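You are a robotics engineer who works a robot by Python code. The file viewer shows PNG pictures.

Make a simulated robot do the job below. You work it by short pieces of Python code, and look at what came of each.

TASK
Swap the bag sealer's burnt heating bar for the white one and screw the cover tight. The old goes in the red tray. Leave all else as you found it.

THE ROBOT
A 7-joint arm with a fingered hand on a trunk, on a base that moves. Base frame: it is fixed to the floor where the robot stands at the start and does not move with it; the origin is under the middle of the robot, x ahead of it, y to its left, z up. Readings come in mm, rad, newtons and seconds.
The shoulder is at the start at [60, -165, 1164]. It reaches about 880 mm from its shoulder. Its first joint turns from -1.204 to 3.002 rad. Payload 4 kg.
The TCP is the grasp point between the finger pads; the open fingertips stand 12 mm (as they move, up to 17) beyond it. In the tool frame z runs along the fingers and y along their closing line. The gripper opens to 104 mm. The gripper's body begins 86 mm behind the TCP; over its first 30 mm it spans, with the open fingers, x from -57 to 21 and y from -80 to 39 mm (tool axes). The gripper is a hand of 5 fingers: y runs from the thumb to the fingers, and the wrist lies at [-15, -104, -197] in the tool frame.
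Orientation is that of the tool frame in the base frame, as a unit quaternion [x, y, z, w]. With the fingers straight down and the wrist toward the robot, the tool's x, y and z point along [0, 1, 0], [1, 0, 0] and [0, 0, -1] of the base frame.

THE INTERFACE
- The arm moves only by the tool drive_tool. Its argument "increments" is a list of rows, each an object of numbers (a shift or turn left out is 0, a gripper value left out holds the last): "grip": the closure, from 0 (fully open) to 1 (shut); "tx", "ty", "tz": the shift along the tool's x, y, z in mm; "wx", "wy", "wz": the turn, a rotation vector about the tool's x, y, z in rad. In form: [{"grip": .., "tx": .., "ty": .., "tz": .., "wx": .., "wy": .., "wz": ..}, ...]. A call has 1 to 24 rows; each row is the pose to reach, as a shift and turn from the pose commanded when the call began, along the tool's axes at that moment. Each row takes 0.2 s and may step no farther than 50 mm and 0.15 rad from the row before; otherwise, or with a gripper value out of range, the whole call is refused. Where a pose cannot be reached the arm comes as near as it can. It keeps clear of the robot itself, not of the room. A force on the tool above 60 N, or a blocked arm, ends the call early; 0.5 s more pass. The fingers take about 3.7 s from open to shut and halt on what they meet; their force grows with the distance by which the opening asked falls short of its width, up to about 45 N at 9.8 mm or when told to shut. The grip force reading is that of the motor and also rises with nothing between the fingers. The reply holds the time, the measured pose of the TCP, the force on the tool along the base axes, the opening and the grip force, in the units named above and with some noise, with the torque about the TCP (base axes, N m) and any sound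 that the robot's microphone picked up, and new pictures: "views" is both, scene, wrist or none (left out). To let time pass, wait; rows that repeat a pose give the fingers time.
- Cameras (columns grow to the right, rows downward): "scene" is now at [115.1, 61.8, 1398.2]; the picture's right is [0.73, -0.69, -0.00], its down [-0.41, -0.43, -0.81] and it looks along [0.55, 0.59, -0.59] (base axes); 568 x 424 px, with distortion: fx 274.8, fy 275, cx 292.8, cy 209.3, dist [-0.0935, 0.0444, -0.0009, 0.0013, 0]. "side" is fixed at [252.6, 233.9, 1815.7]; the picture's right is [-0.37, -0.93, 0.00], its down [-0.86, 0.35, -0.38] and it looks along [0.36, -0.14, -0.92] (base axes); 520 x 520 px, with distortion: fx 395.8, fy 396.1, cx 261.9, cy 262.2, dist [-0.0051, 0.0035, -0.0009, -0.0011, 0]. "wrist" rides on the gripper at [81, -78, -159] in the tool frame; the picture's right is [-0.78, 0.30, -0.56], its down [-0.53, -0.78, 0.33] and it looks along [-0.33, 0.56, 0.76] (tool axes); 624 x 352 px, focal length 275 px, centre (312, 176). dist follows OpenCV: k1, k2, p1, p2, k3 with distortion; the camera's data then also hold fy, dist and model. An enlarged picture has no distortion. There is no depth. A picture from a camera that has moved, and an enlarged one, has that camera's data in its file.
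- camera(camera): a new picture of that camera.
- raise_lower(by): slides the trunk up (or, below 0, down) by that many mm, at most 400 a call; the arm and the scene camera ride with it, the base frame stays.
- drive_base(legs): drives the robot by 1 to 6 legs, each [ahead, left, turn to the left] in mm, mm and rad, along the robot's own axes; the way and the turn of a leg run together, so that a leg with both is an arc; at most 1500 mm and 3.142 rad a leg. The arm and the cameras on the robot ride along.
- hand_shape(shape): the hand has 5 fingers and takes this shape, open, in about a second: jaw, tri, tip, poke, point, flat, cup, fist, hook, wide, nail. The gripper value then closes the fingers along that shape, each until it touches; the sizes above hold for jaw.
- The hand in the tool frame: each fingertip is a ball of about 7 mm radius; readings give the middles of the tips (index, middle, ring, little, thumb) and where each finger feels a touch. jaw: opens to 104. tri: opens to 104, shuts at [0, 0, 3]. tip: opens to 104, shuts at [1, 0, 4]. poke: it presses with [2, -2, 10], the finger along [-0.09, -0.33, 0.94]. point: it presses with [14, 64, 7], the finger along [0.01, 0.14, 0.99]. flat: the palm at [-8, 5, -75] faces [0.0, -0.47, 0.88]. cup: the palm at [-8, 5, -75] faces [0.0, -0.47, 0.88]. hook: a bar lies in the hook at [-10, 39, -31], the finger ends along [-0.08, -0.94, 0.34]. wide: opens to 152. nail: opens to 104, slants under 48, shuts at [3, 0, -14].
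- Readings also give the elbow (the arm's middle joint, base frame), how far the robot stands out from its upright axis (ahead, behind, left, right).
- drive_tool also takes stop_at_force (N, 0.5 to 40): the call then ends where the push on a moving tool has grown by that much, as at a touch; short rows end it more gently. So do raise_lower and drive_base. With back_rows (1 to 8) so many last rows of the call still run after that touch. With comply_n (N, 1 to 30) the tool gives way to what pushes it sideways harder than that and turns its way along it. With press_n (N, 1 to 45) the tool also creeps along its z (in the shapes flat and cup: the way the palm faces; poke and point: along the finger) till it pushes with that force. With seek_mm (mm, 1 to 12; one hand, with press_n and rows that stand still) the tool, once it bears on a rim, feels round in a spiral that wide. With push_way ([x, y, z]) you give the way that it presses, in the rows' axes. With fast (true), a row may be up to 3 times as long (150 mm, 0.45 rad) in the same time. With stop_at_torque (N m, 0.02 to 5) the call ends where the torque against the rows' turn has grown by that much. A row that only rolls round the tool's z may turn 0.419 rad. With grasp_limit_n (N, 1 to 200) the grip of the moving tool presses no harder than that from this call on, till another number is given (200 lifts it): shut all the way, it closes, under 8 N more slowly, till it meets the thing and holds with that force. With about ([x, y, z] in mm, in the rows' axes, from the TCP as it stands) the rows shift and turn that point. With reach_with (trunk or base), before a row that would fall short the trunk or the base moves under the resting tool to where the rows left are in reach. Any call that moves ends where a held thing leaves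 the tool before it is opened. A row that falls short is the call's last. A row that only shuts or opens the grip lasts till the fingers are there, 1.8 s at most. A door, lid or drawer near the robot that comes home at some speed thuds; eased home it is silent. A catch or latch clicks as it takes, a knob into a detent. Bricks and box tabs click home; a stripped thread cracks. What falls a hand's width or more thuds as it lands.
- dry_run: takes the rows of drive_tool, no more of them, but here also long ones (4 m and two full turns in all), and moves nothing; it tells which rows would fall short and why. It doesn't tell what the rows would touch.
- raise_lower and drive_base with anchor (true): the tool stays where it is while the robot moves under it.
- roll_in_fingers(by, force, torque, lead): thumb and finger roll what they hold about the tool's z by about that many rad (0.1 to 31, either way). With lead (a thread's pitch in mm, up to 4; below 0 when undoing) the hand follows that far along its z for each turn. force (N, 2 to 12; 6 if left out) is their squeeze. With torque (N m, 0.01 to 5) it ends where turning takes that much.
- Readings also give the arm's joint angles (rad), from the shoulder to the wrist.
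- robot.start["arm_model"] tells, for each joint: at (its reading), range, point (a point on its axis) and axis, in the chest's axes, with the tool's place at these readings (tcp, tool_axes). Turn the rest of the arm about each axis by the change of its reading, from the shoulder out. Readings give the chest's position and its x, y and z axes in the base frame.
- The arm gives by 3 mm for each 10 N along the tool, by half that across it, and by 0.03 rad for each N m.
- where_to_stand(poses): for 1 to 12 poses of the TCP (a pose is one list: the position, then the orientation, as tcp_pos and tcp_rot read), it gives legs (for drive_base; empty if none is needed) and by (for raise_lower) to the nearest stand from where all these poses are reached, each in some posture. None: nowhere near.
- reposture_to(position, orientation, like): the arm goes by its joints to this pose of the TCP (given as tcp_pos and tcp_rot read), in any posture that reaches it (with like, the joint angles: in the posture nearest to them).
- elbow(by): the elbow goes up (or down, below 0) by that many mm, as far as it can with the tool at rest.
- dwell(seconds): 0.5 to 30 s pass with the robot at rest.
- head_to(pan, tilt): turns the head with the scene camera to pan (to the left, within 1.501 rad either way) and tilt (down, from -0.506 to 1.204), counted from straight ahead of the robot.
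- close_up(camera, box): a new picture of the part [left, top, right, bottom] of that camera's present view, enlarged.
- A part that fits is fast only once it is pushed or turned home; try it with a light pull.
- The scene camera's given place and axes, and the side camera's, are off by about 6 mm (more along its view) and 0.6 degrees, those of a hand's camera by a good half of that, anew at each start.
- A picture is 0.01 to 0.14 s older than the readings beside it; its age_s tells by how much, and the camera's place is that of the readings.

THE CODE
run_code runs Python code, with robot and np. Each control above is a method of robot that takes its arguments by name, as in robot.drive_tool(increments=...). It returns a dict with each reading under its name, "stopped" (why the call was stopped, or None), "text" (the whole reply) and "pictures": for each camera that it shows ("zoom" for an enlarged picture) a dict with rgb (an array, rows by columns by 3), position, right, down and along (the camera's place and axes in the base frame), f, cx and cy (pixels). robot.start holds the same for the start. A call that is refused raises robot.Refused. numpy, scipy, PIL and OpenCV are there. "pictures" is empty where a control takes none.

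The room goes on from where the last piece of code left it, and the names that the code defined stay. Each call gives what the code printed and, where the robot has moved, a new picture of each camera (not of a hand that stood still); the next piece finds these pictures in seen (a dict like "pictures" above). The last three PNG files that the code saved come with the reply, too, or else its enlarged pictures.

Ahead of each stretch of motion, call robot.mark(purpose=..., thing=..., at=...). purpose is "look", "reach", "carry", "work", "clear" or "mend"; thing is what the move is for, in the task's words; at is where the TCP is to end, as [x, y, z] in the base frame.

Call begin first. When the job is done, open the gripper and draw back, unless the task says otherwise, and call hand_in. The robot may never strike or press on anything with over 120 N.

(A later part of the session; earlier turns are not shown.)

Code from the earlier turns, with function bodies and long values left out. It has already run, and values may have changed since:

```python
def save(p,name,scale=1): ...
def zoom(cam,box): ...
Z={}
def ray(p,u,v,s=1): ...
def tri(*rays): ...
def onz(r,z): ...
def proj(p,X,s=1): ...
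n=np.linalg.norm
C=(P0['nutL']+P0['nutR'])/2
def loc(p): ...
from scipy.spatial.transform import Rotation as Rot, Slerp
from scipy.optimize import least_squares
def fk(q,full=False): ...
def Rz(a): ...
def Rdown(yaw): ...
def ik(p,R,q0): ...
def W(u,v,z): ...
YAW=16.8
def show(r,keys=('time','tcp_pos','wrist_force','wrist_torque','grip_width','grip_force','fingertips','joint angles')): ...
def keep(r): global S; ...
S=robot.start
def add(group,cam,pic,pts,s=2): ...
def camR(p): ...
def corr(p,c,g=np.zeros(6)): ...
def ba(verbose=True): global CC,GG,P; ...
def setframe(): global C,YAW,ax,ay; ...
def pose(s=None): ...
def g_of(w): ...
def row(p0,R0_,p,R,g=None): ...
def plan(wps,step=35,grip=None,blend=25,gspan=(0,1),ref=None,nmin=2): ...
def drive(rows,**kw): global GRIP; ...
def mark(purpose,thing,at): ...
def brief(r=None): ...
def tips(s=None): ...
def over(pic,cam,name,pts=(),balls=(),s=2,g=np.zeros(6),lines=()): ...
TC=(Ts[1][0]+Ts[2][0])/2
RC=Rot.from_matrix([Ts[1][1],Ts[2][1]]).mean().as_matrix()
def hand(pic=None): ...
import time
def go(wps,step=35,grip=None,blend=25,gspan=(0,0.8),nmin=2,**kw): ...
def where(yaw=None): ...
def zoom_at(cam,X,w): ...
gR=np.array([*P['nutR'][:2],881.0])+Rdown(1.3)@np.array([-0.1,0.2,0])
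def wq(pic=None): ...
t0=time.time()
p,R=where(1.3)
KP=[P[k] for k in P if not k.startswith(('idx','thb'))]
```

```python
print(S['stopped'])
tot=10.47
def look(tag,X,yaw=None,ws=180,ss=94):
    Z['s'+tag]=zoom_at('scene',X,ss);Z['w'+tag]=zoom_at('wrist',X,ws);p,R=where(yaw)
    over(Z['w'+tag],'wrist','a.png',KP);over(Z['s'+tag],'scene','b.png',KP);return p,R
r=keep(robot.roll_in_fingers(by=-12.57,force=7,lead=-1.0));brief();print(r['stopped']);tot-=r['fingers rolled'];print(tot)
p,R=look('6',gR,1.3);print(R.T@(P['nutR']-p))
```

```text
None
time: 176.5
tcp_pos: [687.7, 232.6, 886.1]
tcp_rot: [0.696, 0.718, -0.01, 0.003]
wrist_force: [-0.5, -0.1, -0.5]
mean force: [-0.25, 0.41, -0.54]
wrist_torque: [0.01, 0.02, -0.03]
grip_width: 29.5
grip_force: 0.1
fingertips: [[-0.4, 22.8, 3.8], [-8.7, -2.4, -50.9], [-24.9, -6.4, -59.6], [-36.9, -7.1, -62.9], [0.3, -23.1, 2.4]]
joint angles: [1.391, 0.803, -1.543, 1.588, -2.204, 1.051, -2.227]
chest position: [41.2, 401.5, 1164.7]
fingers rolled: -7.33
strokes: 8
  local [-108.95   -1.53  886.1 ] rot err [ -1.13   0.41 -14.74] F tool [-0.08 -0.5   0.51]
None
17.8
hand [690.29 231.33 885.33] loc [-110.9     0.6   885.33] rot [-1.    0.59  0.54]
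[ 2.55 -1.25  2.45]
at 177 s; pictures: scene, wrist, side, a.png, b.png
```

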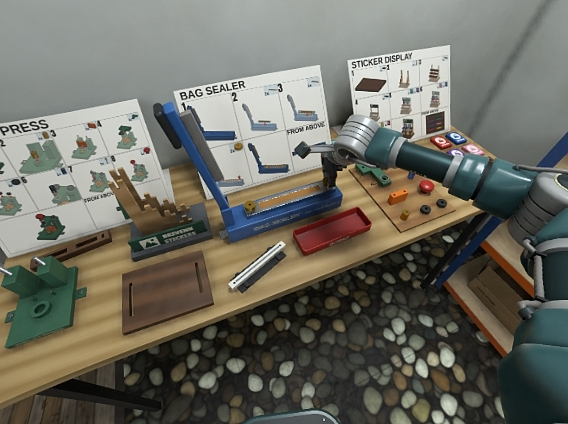

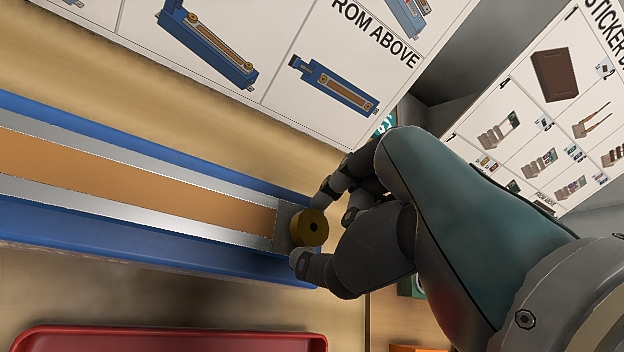

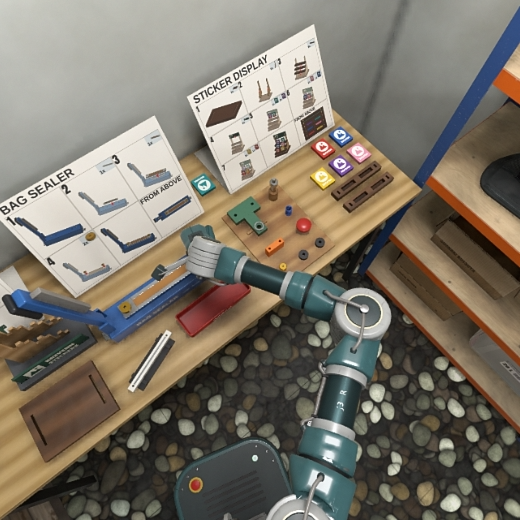

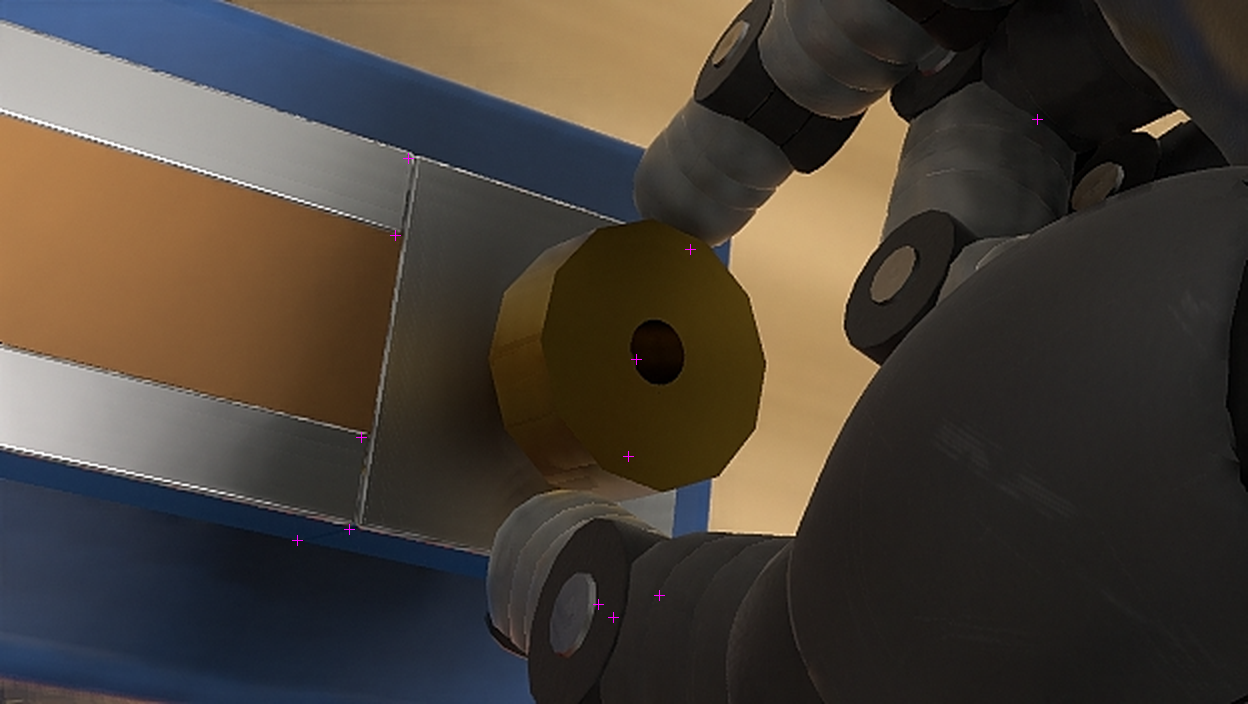

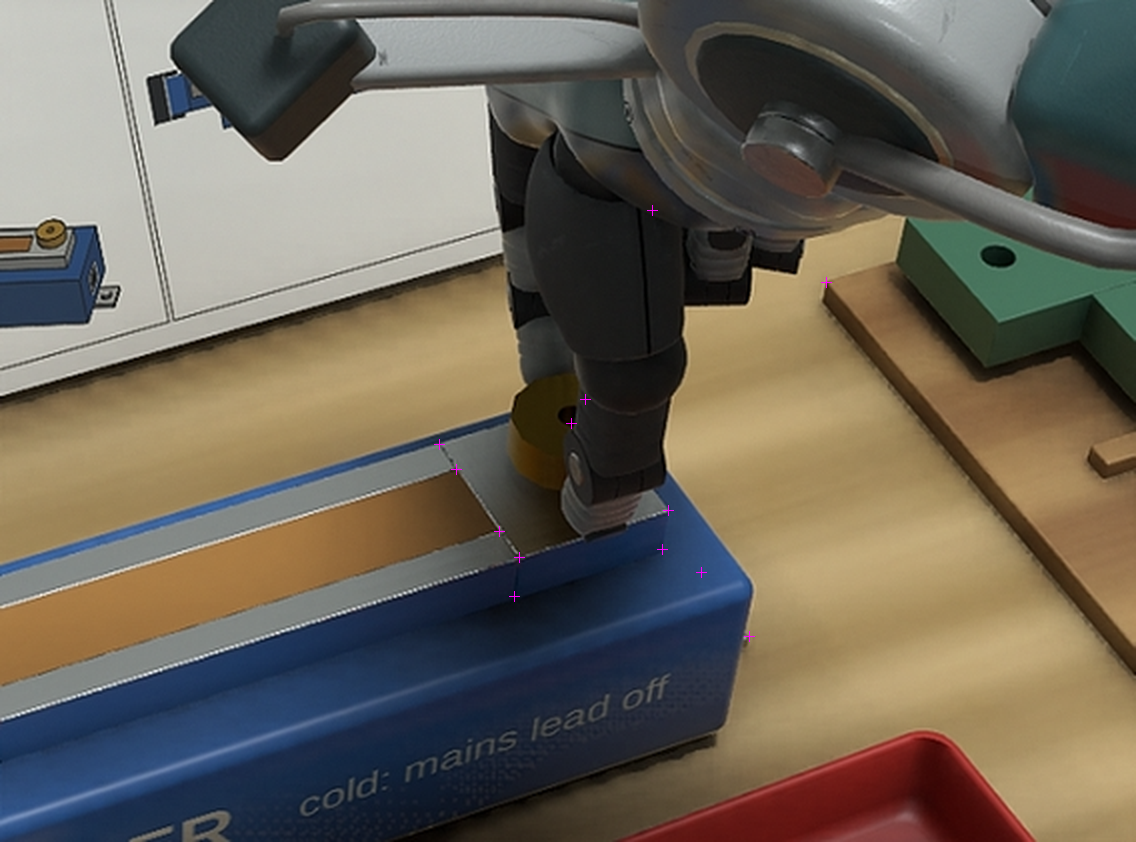

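```python
def square(target,yaw,tol=2.0,atol=1.1):
    p,R=hand();e=np.degrees(Rot.from_matrix(R@Rdown(yaw).T).as_rotvec())
    if n(p-target)>tol or n(e[:2])>atol:
        drive([row(p,R,np.array(target),Rdown(yaw))]);print('squared');where(yaw)
def nut_tcp(name,tot): return P[name]+np.array([0.6,-0.6,-0.6+tot/6.283])
for i in range(2):
    square(nut_tcp('nutR',tot),1.3,tol=2.8)
    r=keep(robot.roll_in_fingers(by=-12.57,force=7,lead=-1.0));brief();print(r['stopped']);tot-=r['fingers rolled'];print(tot);where(1.3)
    if r['stopped'] or r['grip_force']>1:break
p,R=look('7',gR,1.3);print(R.T@(P['nutR']-p))
```

```text
squared
hand [688.94 234.87 885.41] loc [-107.13    0.3   885.41] rot [0.08 0.01 0.08]
time: 245.1
tcp_pos: [691.0, 232.8, 889.7]
tcp_rot: [0.638, 0.77, -0.002, -0.003]
wrist_force: [-0.1, 0.7, 0.0]
mean force: [-0.24, -0.04, 0.12]
wrist_torque: [0.0, 0.01, -0.02]
grip_width: 32.8
grip_force: 0.1
fingertips: [[0.4, 22.7, 3.6], [-9.2, -3.5, -49.1], [-24.7, -7.2, -56.7], [-37.1, -8.4, -63.1], [-0.2, -25.5, 2.9]]
joint angles: [1.442, 0.829, -1.604, 1.56, -2.065, 0.916, -2.428]
chest position: [41.2, 401.5, 1164.7]
fingers rolled: -9.599
strokes: 7
  local [-109.7     1.69  889.7 ] rot err [ 0.02  0.41 -5.81] F tool [0.71 0.03 0.  ]
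None
27.399
hand [691.3  233.37 888.99] loc [-109.24    2.15  888.99] rot [0.16 0.43 9.69]
Traceback (most recent call last):
  File "code20", line 8, in <module>
    square(nut_tcp('nutR',tot),1.3,tol=2.8)
    ~~~~~~^^^^^^^^^^^^^^^^^^^^^^^^^^^^^^^^^
  File "code20", line 5, in square
    drive([row(p,R,np.array(target),Rdown(yaw))]);print('squared');where(yaw)
    ~~~~~^^^^^^^^^^^^^^^^^^^^^^^^^^^^^^^^^^^^^^^^
  File "code12", line 42, in drive
    r=keep(robot.drive_tool(increments=rows,**kw))
           ~~~~~~~~~~~~~~~~^^^^^^^^^^^^^^^^^^^^^^
Refused: row 1 steps farther than a row can; nothing moved
at 245 s; pictures: scene, wrist, side
```

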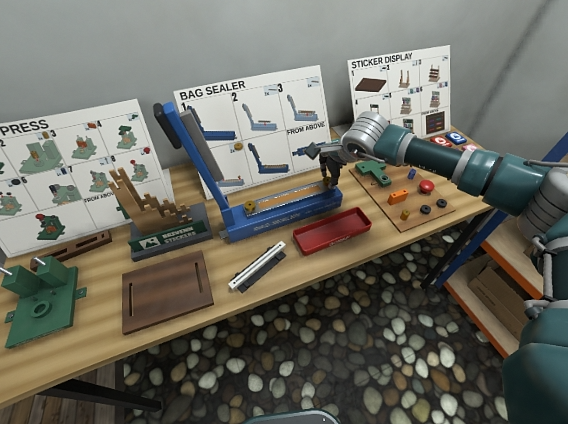

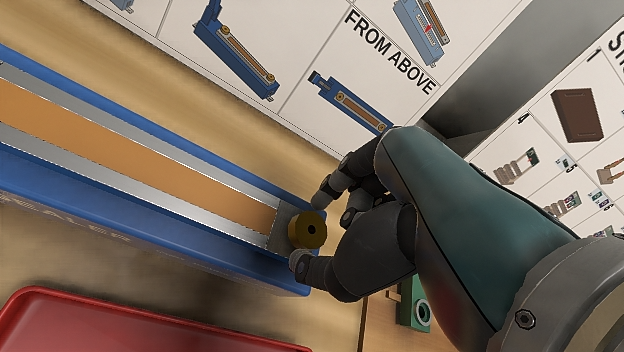

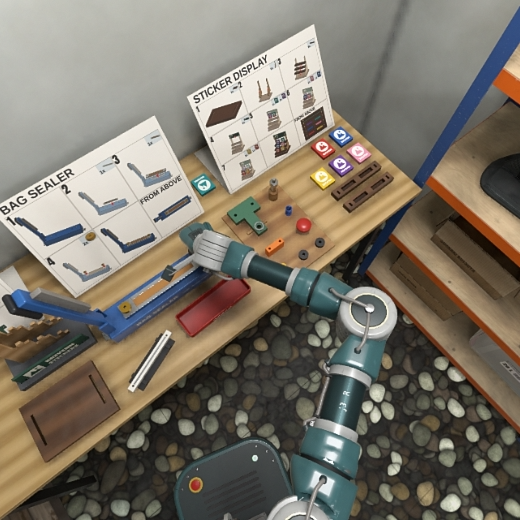

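```python
p,R=look('7',gR,1.3);print(R.T@(P['nutR']-p))
```

```text
hand [691.3  233.37 888.99] loc [-109.24    2.15  888.99] rot [0.16 0.43 9.69]
[ 0.85 -2.2   6.16]
at 245 s; pictures: a.png, b.png
```

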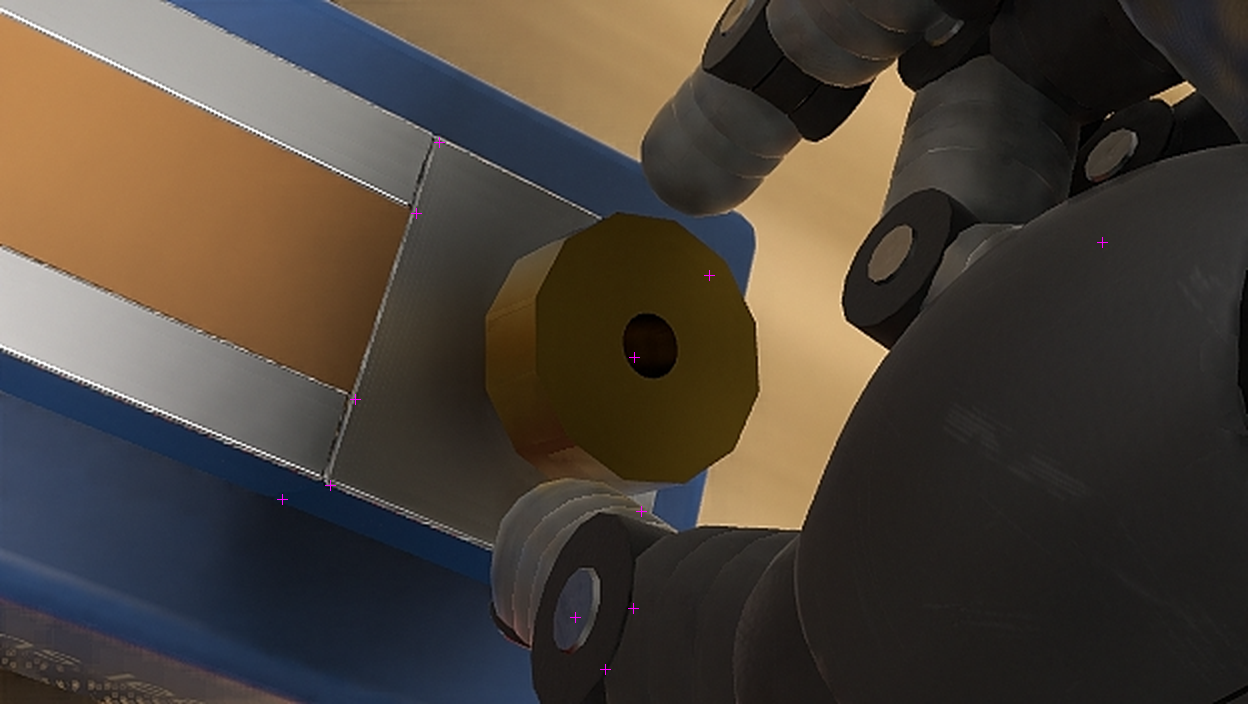

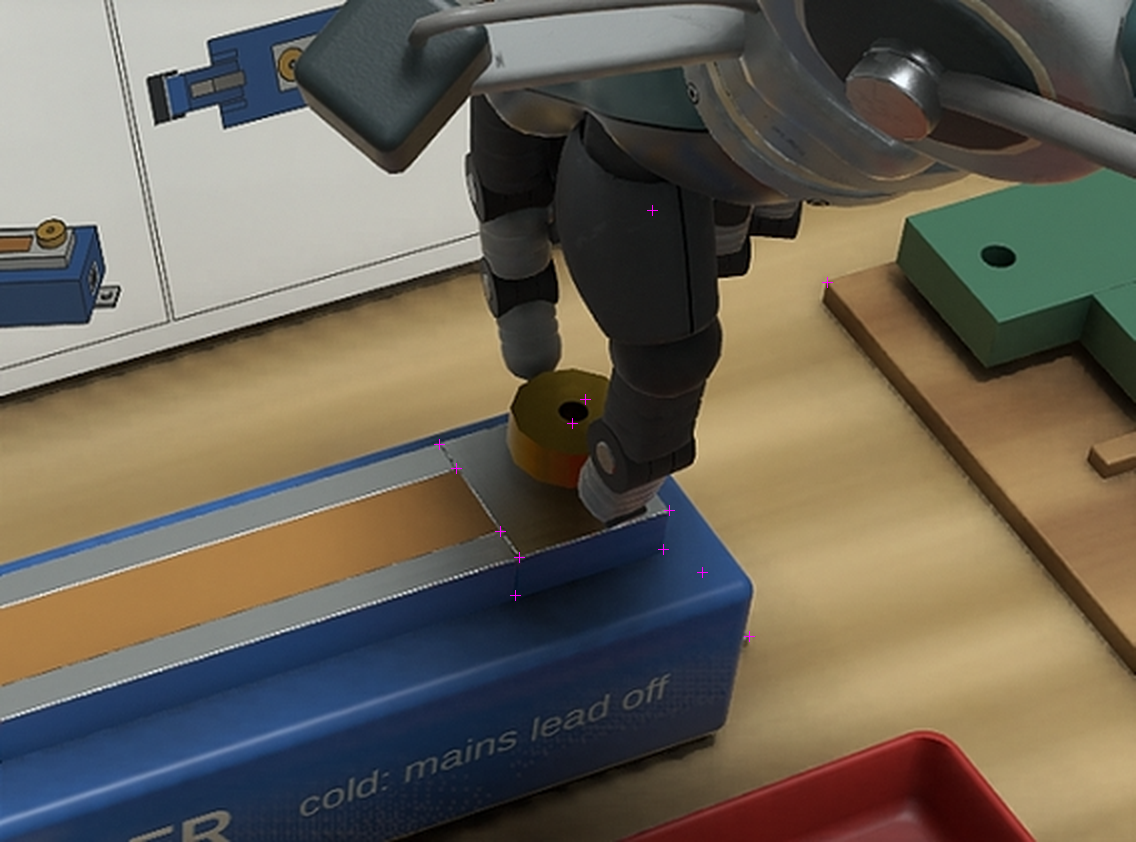

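```python
def yaw_of(R): return np.degrees(np.arctan2(R[1,1],R[0,1]))
def square(target,yaw=None,tol=2.0,atol=1.1):
    p,R=hand();yaw=yaw_of(R) if yaw is None else yaw;e=np.degrees(Rot.from_matrix(R@Rdown(yaw).T).as_rotvec())
    if n(p-target)>tol or n(e[:2])>atol:
        drive([row(p,R,np.array(target),Rdown(yaw))]);print('squared');where(0)
def nut_tcp(name,tot): return P[name]+np.array([0.4,-0.6,-1.8+tot/6.283])
square(nut_tcp('nutR',tot),tol=2.8)
r=keep(robot.roll_in_fingers(by=-12.57,force=7,lead=-1.0));brief();print(r['stopped']);tot-=r['fingers rolled'];print(tot)
p,R=look('8',gR,0);print(R.T@(P['nutR']-p))
```

```text
squared
hand [689.08 232.6  885.19] loc [-109.34   -0.21  885.19] rot [ 0.05  0.06 11.02]
time: 259.4
tcp_pos: [687.7, 231.9, 890.6]
tcp_rot: [0.637, 0.771, 0.001, 0.002]
wrist_force: [0.0, 0.7, 0.3]
wrist_torque: [0.01, -0.01, -0.02]
grip_width: 25.0
grip_force: 2.8
fingertips: [[0.1, 18.6, 2.7], [-7.6, -4.1, -55.2], [-25.1, -5.6, -61.5], [-36.8, -7.4, -67.1], [0.3, -18.8, 3.2]]
touch: [[1.4, 13.6, 3.3], -, -, -, [-1.5, -13.6, 2.6]]
joint angles: [1.454, 0.838, -1.625, 1.58, -2.077, 0.904, -2.409]
chest position: [41.2, 401.4, 1164.6]
fingers rolled: -2.094
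strokes: 2
stopped: it has come off its thread and is still held
  local [-109.62   -1.73  890.6 ] rot err [-0.05 -0.25 -5.65] F tool [ 0.69  0.13 -0.3 ]
it has come off its thread and is still held
29.493000000000002
hand [690.18 232.75 889.29] loc [-109.51    0.9   889.29] rot [ 0.05 -0.14 11.08]
[ 1.26 -1.04  6.44]
at 259 s; pictures: scene, wrist, side, a.png, b.png
```

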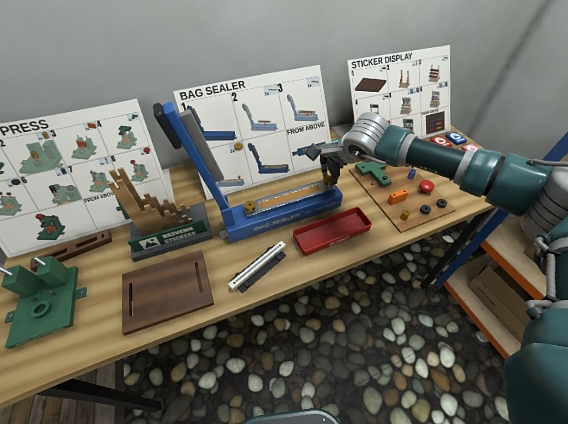

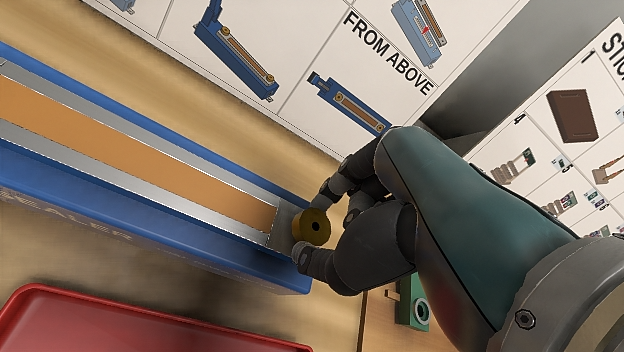

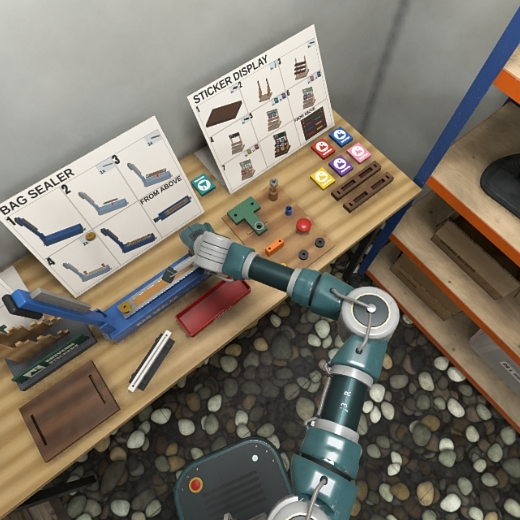

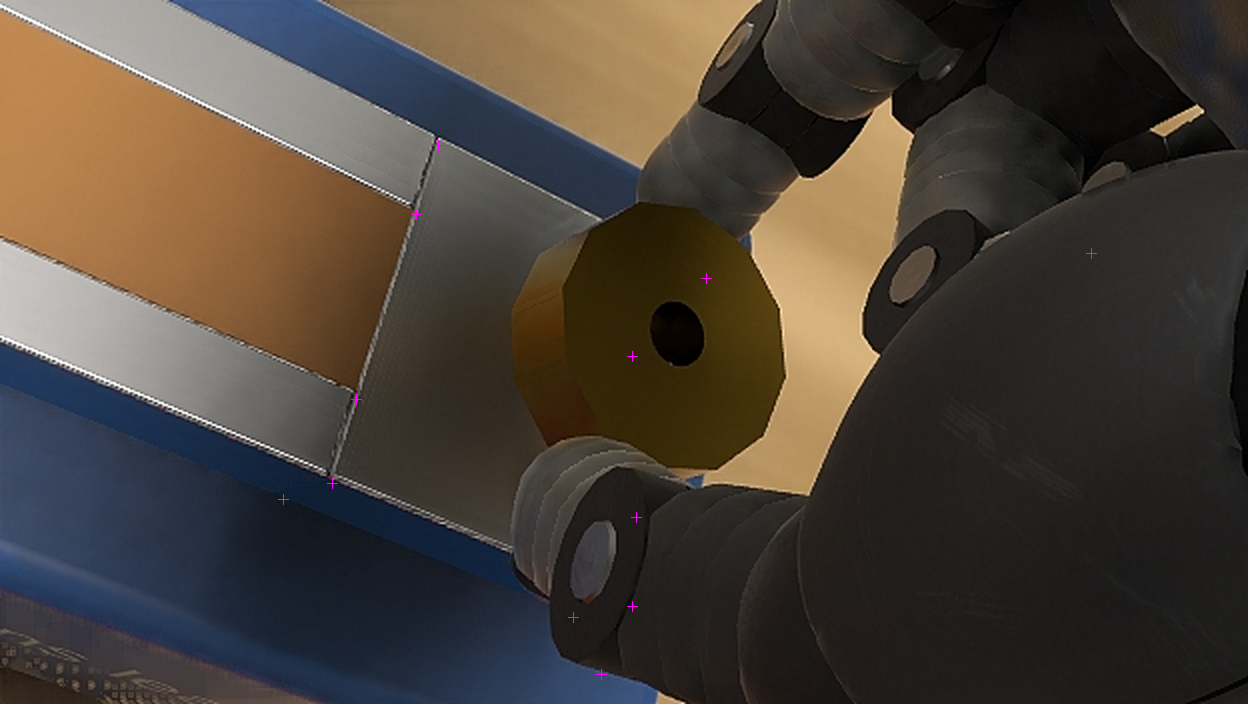

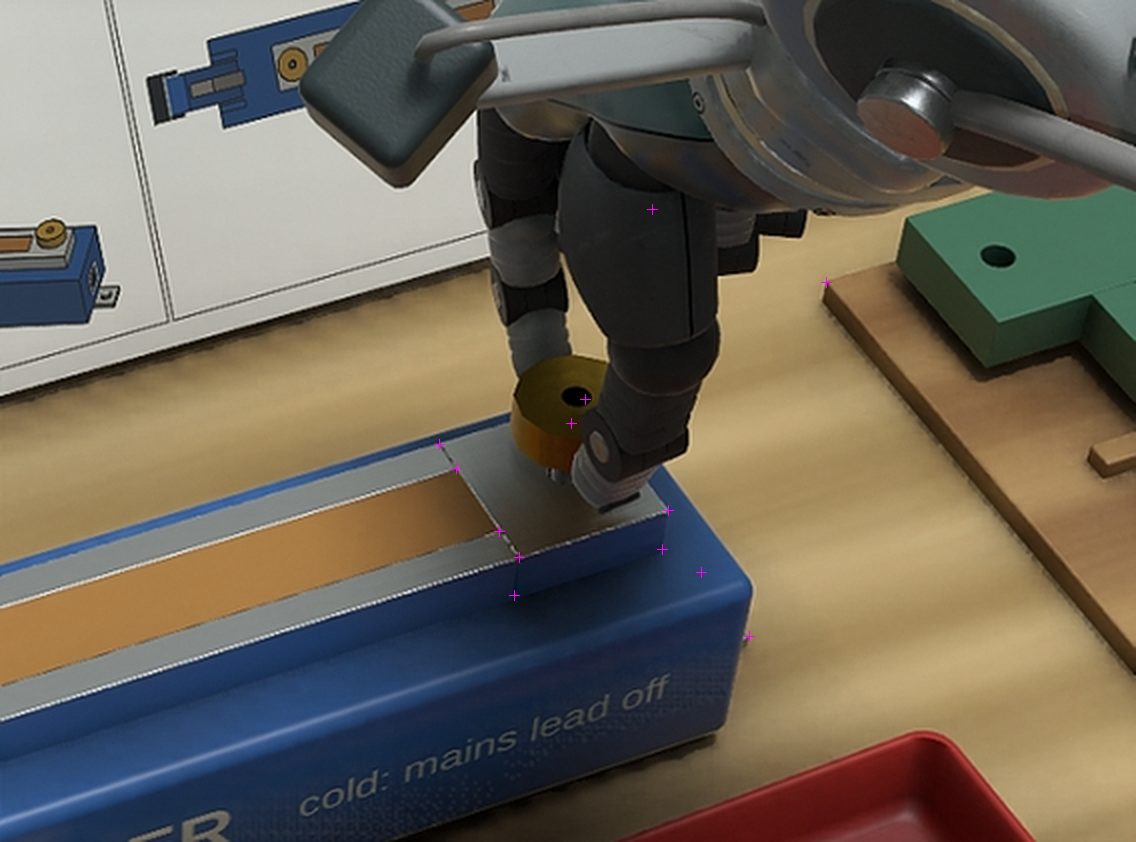

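```python
TAB=800.0
parkR=W(-200,-55,TAB+13)
mark('carry','right cover nut',parkR)
p,R=hand()
Rn=Rdown(12)
rows=[row(p,R,p+[0,0,dz],R) for dz in (2,5,10)]
rest=plan([(p+[0,0,35],Rn),(W(-190,-48,915),None),(parkR+[0,0,22],None)],step=30,ref=(p+[0,0,10],R),blend=30)
def shift_rows(rows,d):
    out=[]
    for x in rows:
        x=dict(x)
        for k,v in zip(('tx','ty','tz'),d): x[k]=x.get(k,0)+float(v)
        out.append(x)
    return out
rows+=shift_rows(rest,R.T@np.array([0,0,10.]))
r=drive(rows);brief()
p,R=look('9',pose()[0],0)
Z['s9b']=zoom_at('scene',P['nutR'],70);Z['si9']=zoom_at('side',P['nutR'],70);over(Z['si9'],'side','c.png',KP)
```

```text
time: 262.3
tcp_pos: [658.4, 127.7, 835.1]
tcp_rot: [0.631, 0.776, -0.002, 0.001]
wrist_force: [0.3, 0.7, -0.1]
wrist_torque: [-0.02, 0.02, 0.03]
grip_width: 23.1
grip_force: 20.2
fingertips: [[8.4, 16.3, 5.4], [-7.9, -1.5, -58.2], [-25.1, -3.6, -65.5], [-37.3, -6.1, -70.0], [-4.9, -15.4, 1.4]]
touch: [[7.2, 13.4, 3.2], -, -, -, [-4.1, -11.9, 0.7]]
joint angles: [1.335, 1.044, -1.625, 1.559, -2.002, 0.717, -2.642]
joints allow a turn about the tool's z of: [2.793, -0.175]
chest position: [41.4, 400.2, 1164.5]
  local [-201.19  -59.45  835.1 ] rot err [-0.25  0.05 -4.75] F tool [0.62 0.44 0.1 ]
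hand [661.53 127.02 835.11] loc [-202.73  -56.64  835.11] rot [-0.29 -0.06 11.93]
at 262 s; pictures: scene, wrist, side, a.png, b.png, c.png
```

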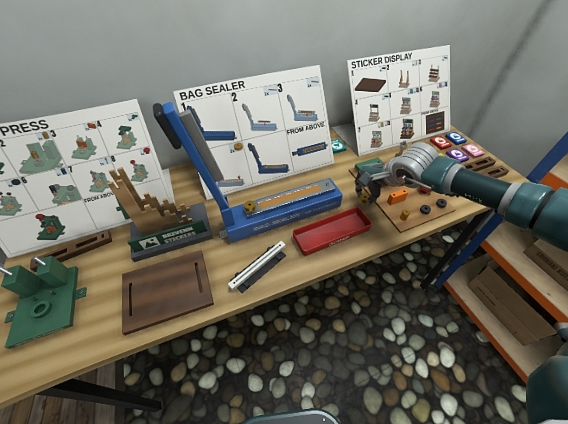

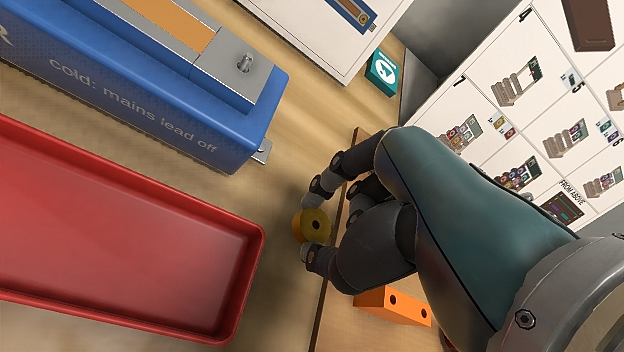

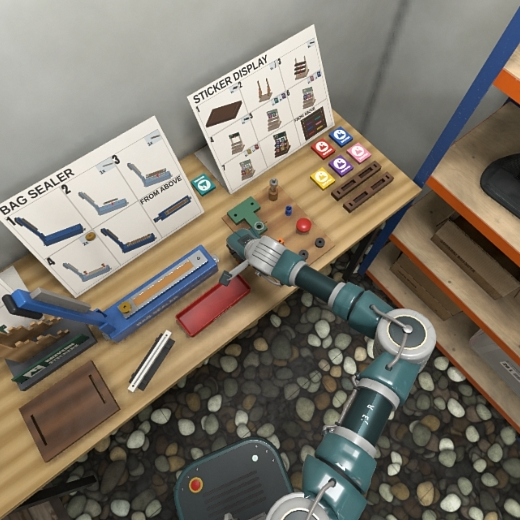

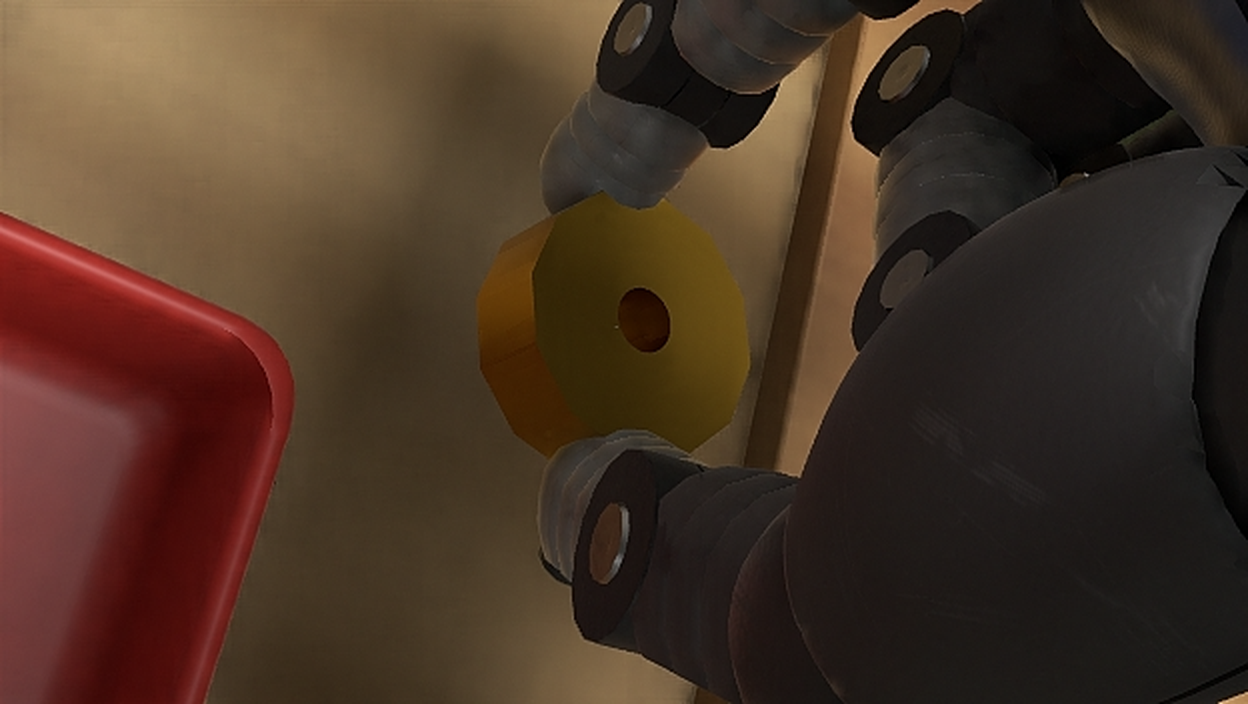

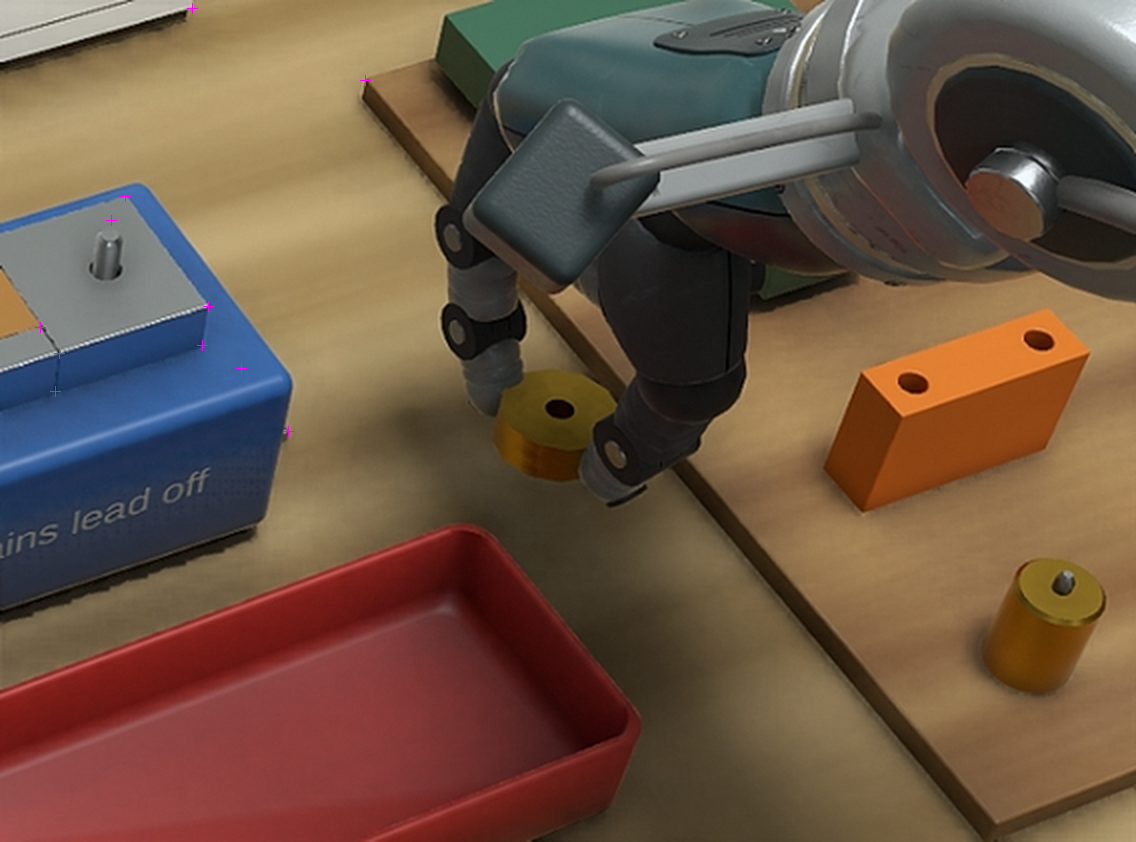

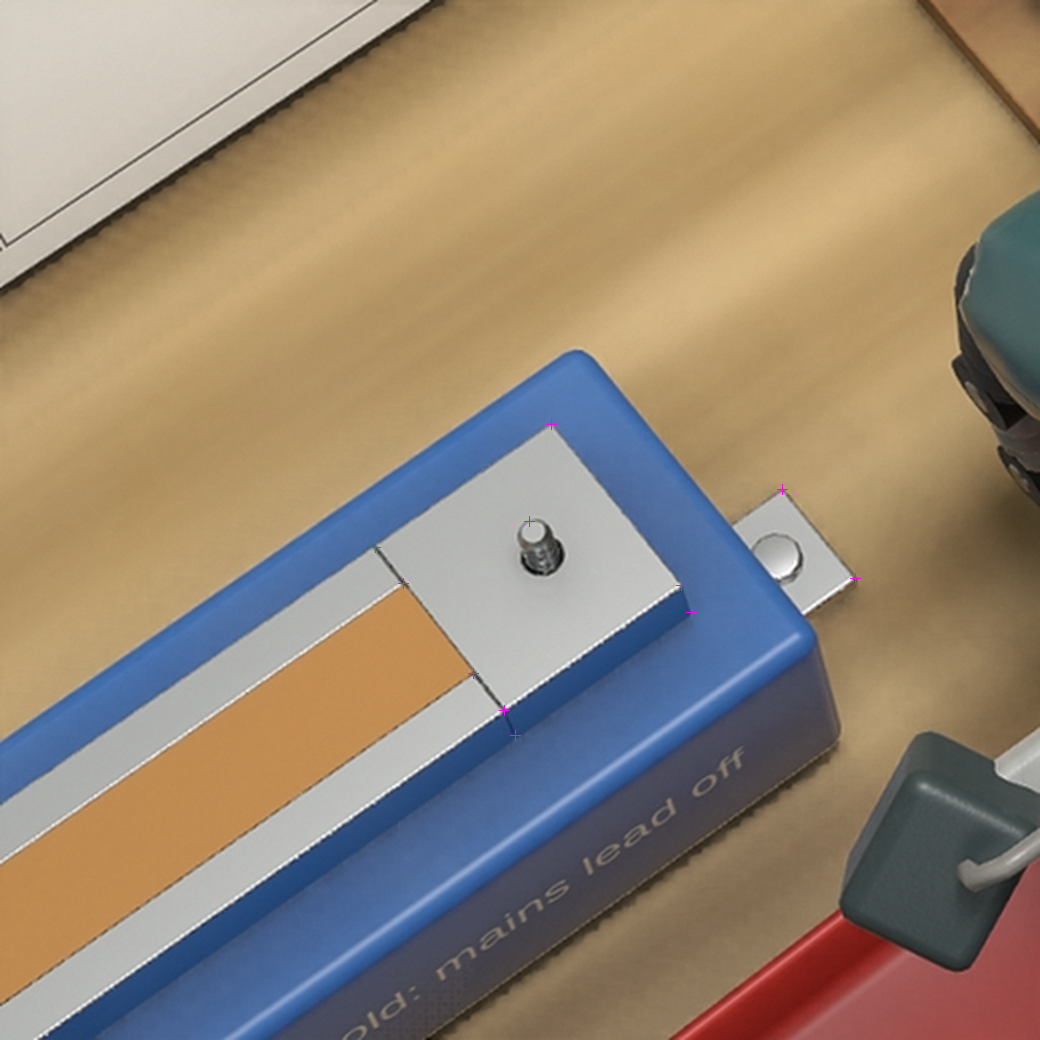

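```python
def cq(tag):
    cam='side' if tag.startswith('si') else 'scene' if tag.startswith('s') else 'wrist'
    return corr(Z[tag],CC[cam])
def fit_nut(tag,centre,verts,x0,extra=()):
    q=cq(tag)
    def f(x):
        nrm=np.array([x[3],x[4],1]);nrm/=n(nrm);res=[]
        for uv in verts:
            o,d=ray(q,*uv,2);X=o+d*((x[:3]-o)@nrm)/(d@nrm);res.append((n(X-x[:3])-14.05)*10)
        res+=list(proj(q,x[:3],2)-centre)
        for t,uv in extra: res+=list((proj(cq(t),x[:3],2)-uv)*.3)
        return res
    s=least_squares(f,np.r_[x0,0,0]);return s.x[:3],np.degrees(s.x[3:]),s.fun
p,R=hand()
c,t,e=fit_nut('w9',(644,320),[(553,216),(605,192),(668,198),(718,237),(746,296),(750,361),(729,423),(532,277)],p,[('s9',(560,408))]);print(c,R.T@(c-p),t,e)
print(tri(ray(cq('s9'),111,233,2),ray(cq('si9'),533,532,2)),tri(ray(cq('s9'),106,269,2),ray(cq('si9'),542,556,2)))
```

```text
[662.94 128.18 835.27] [ 0.85  1.63 -0.17] [ 0.35 -0.04] [ 4.39 -3.26 -0.75  2.11  0.18 -1.96  0.91 -2.22  0.28  0.01 -0.35  0.98]
(array([688.35, 233.81, 879.51]), [0.03, 0.03]) (array([688.85, 233.74, 867.79]), [0.09, 0.09])
at 262 s; pictures: none, as the robot has not moved
```

```python
mark('carry','right cover nut',parkR)
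r=drive([{'tz':z} for z in (5,10,14,17,19,20.5,22,23.5,25,26.5)],stop_at_force=2.5,grasp_limit_n=7);brief()
p,R=look('10',pose()[0],0)
```

```text
time: 265.0
tcp_pos: [660.7, 129.8, 812.8]
tcp_rot: [0.632, 0.775, -0.002, 0.002]
wrist_force: [0.4, -0.6, 0.4]
wrist_torque: [0.01, -0.03, -0.01]
grip_width: 22.2
grip_force: 4.5
fingertips: [[-0.2, 19.0, 4.0], [-8.6, -3.5, -55.4], [-24.9, -5.1, -61.2], [-37.7, -5.7, -67.9], [1.8, -18.8, 3.4]]
touch: [[1.0, 13.8, 3.6], -, -, -, [0.4, -14.0, 3.2]]
joint angles: [1.318, 1.019, -1.667, 1.527, -2.03, 0.665, -2.613]
joints allow a turn about the tool's z of: [2.793, -0.175]
chest position: [41.2, 400.3, 1164.5]
stopped in row 10: the force on the tool changed by as much as was asked; the commanded pose now lies on the row's line, as far along as the tool got
  local [-199.83  -56.64  812.8 ] rot err [-0.32 -0.05 -4.91] F tool [-0.67  0.27 -0.4 ]
hand [661.01 129.01 812.62] loc [-200.67  -56.57  812.62] rot [-0.24 -0.05 11.79]
at 265 s; pictures: scene, wrist, side, a.png, b.png
```

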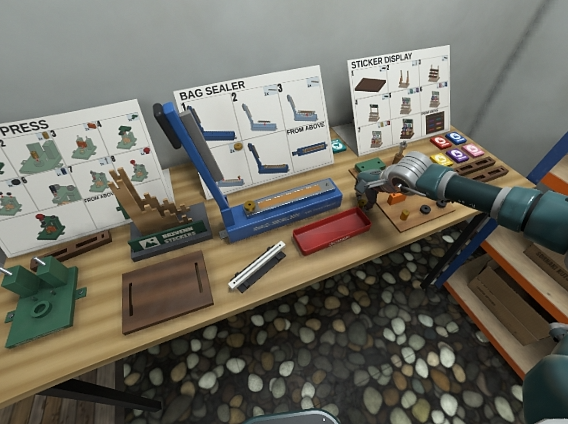

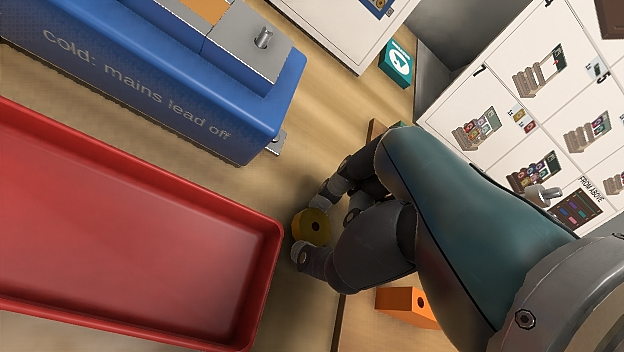

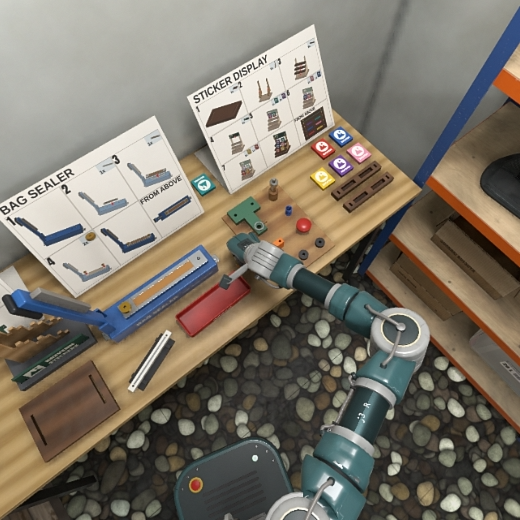

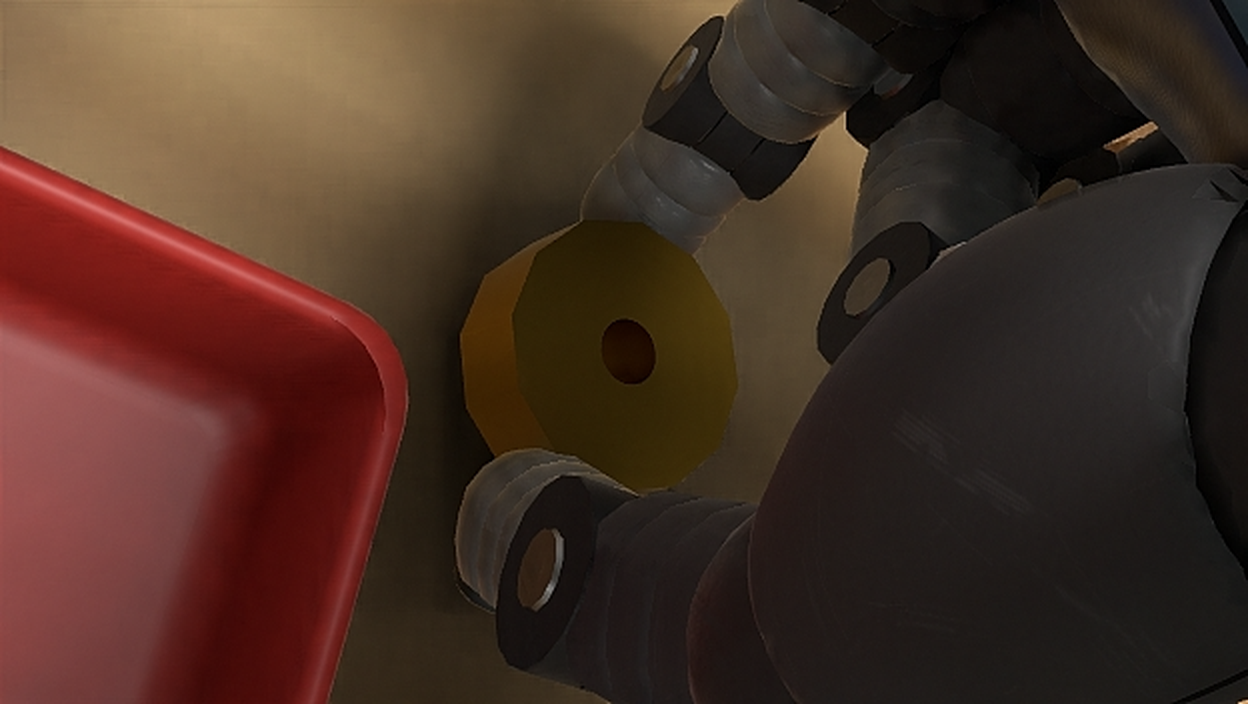

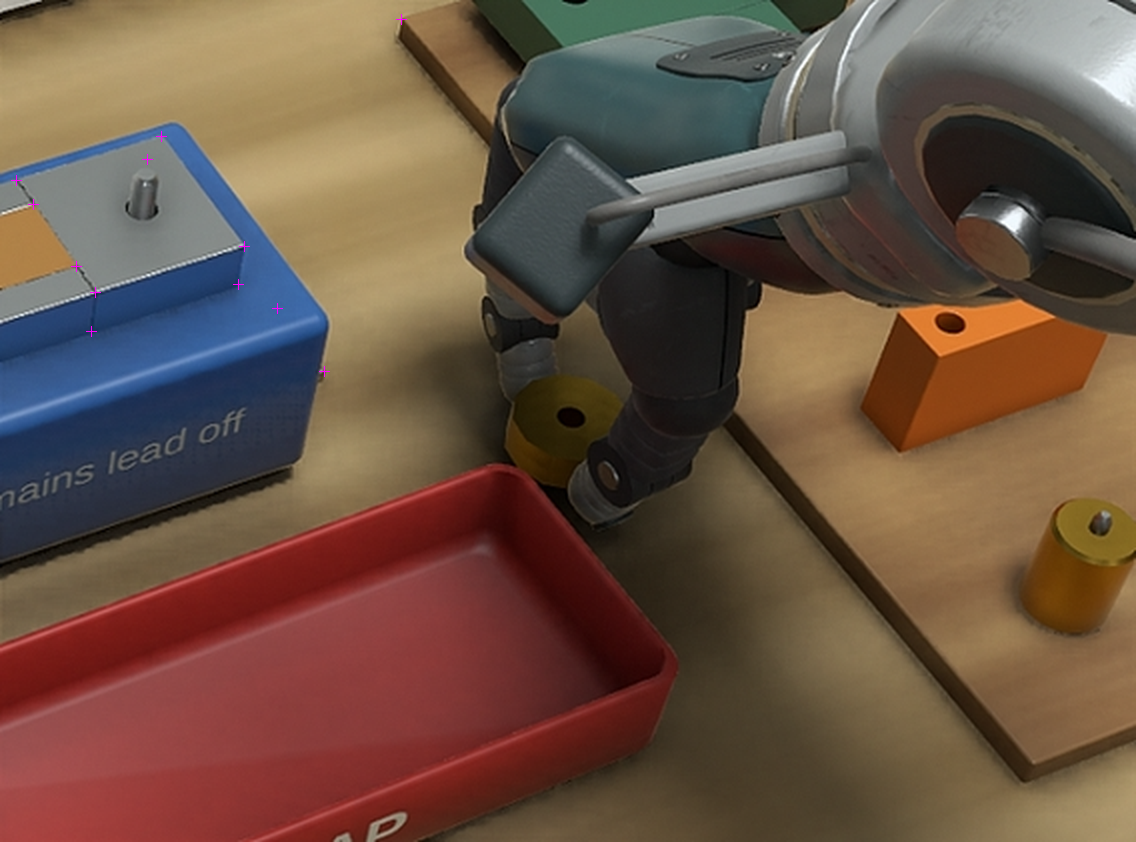

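```python
Z['s11']=zoom('scene',[120,90,320,240]);Z['si11']=zoom('side',[0,240,140,380])
save(Z['s11'],'a.png',2);save(Z['si11'],'b.png',2)
```

```text
at 265 s; pictures: a.png, b.png
```

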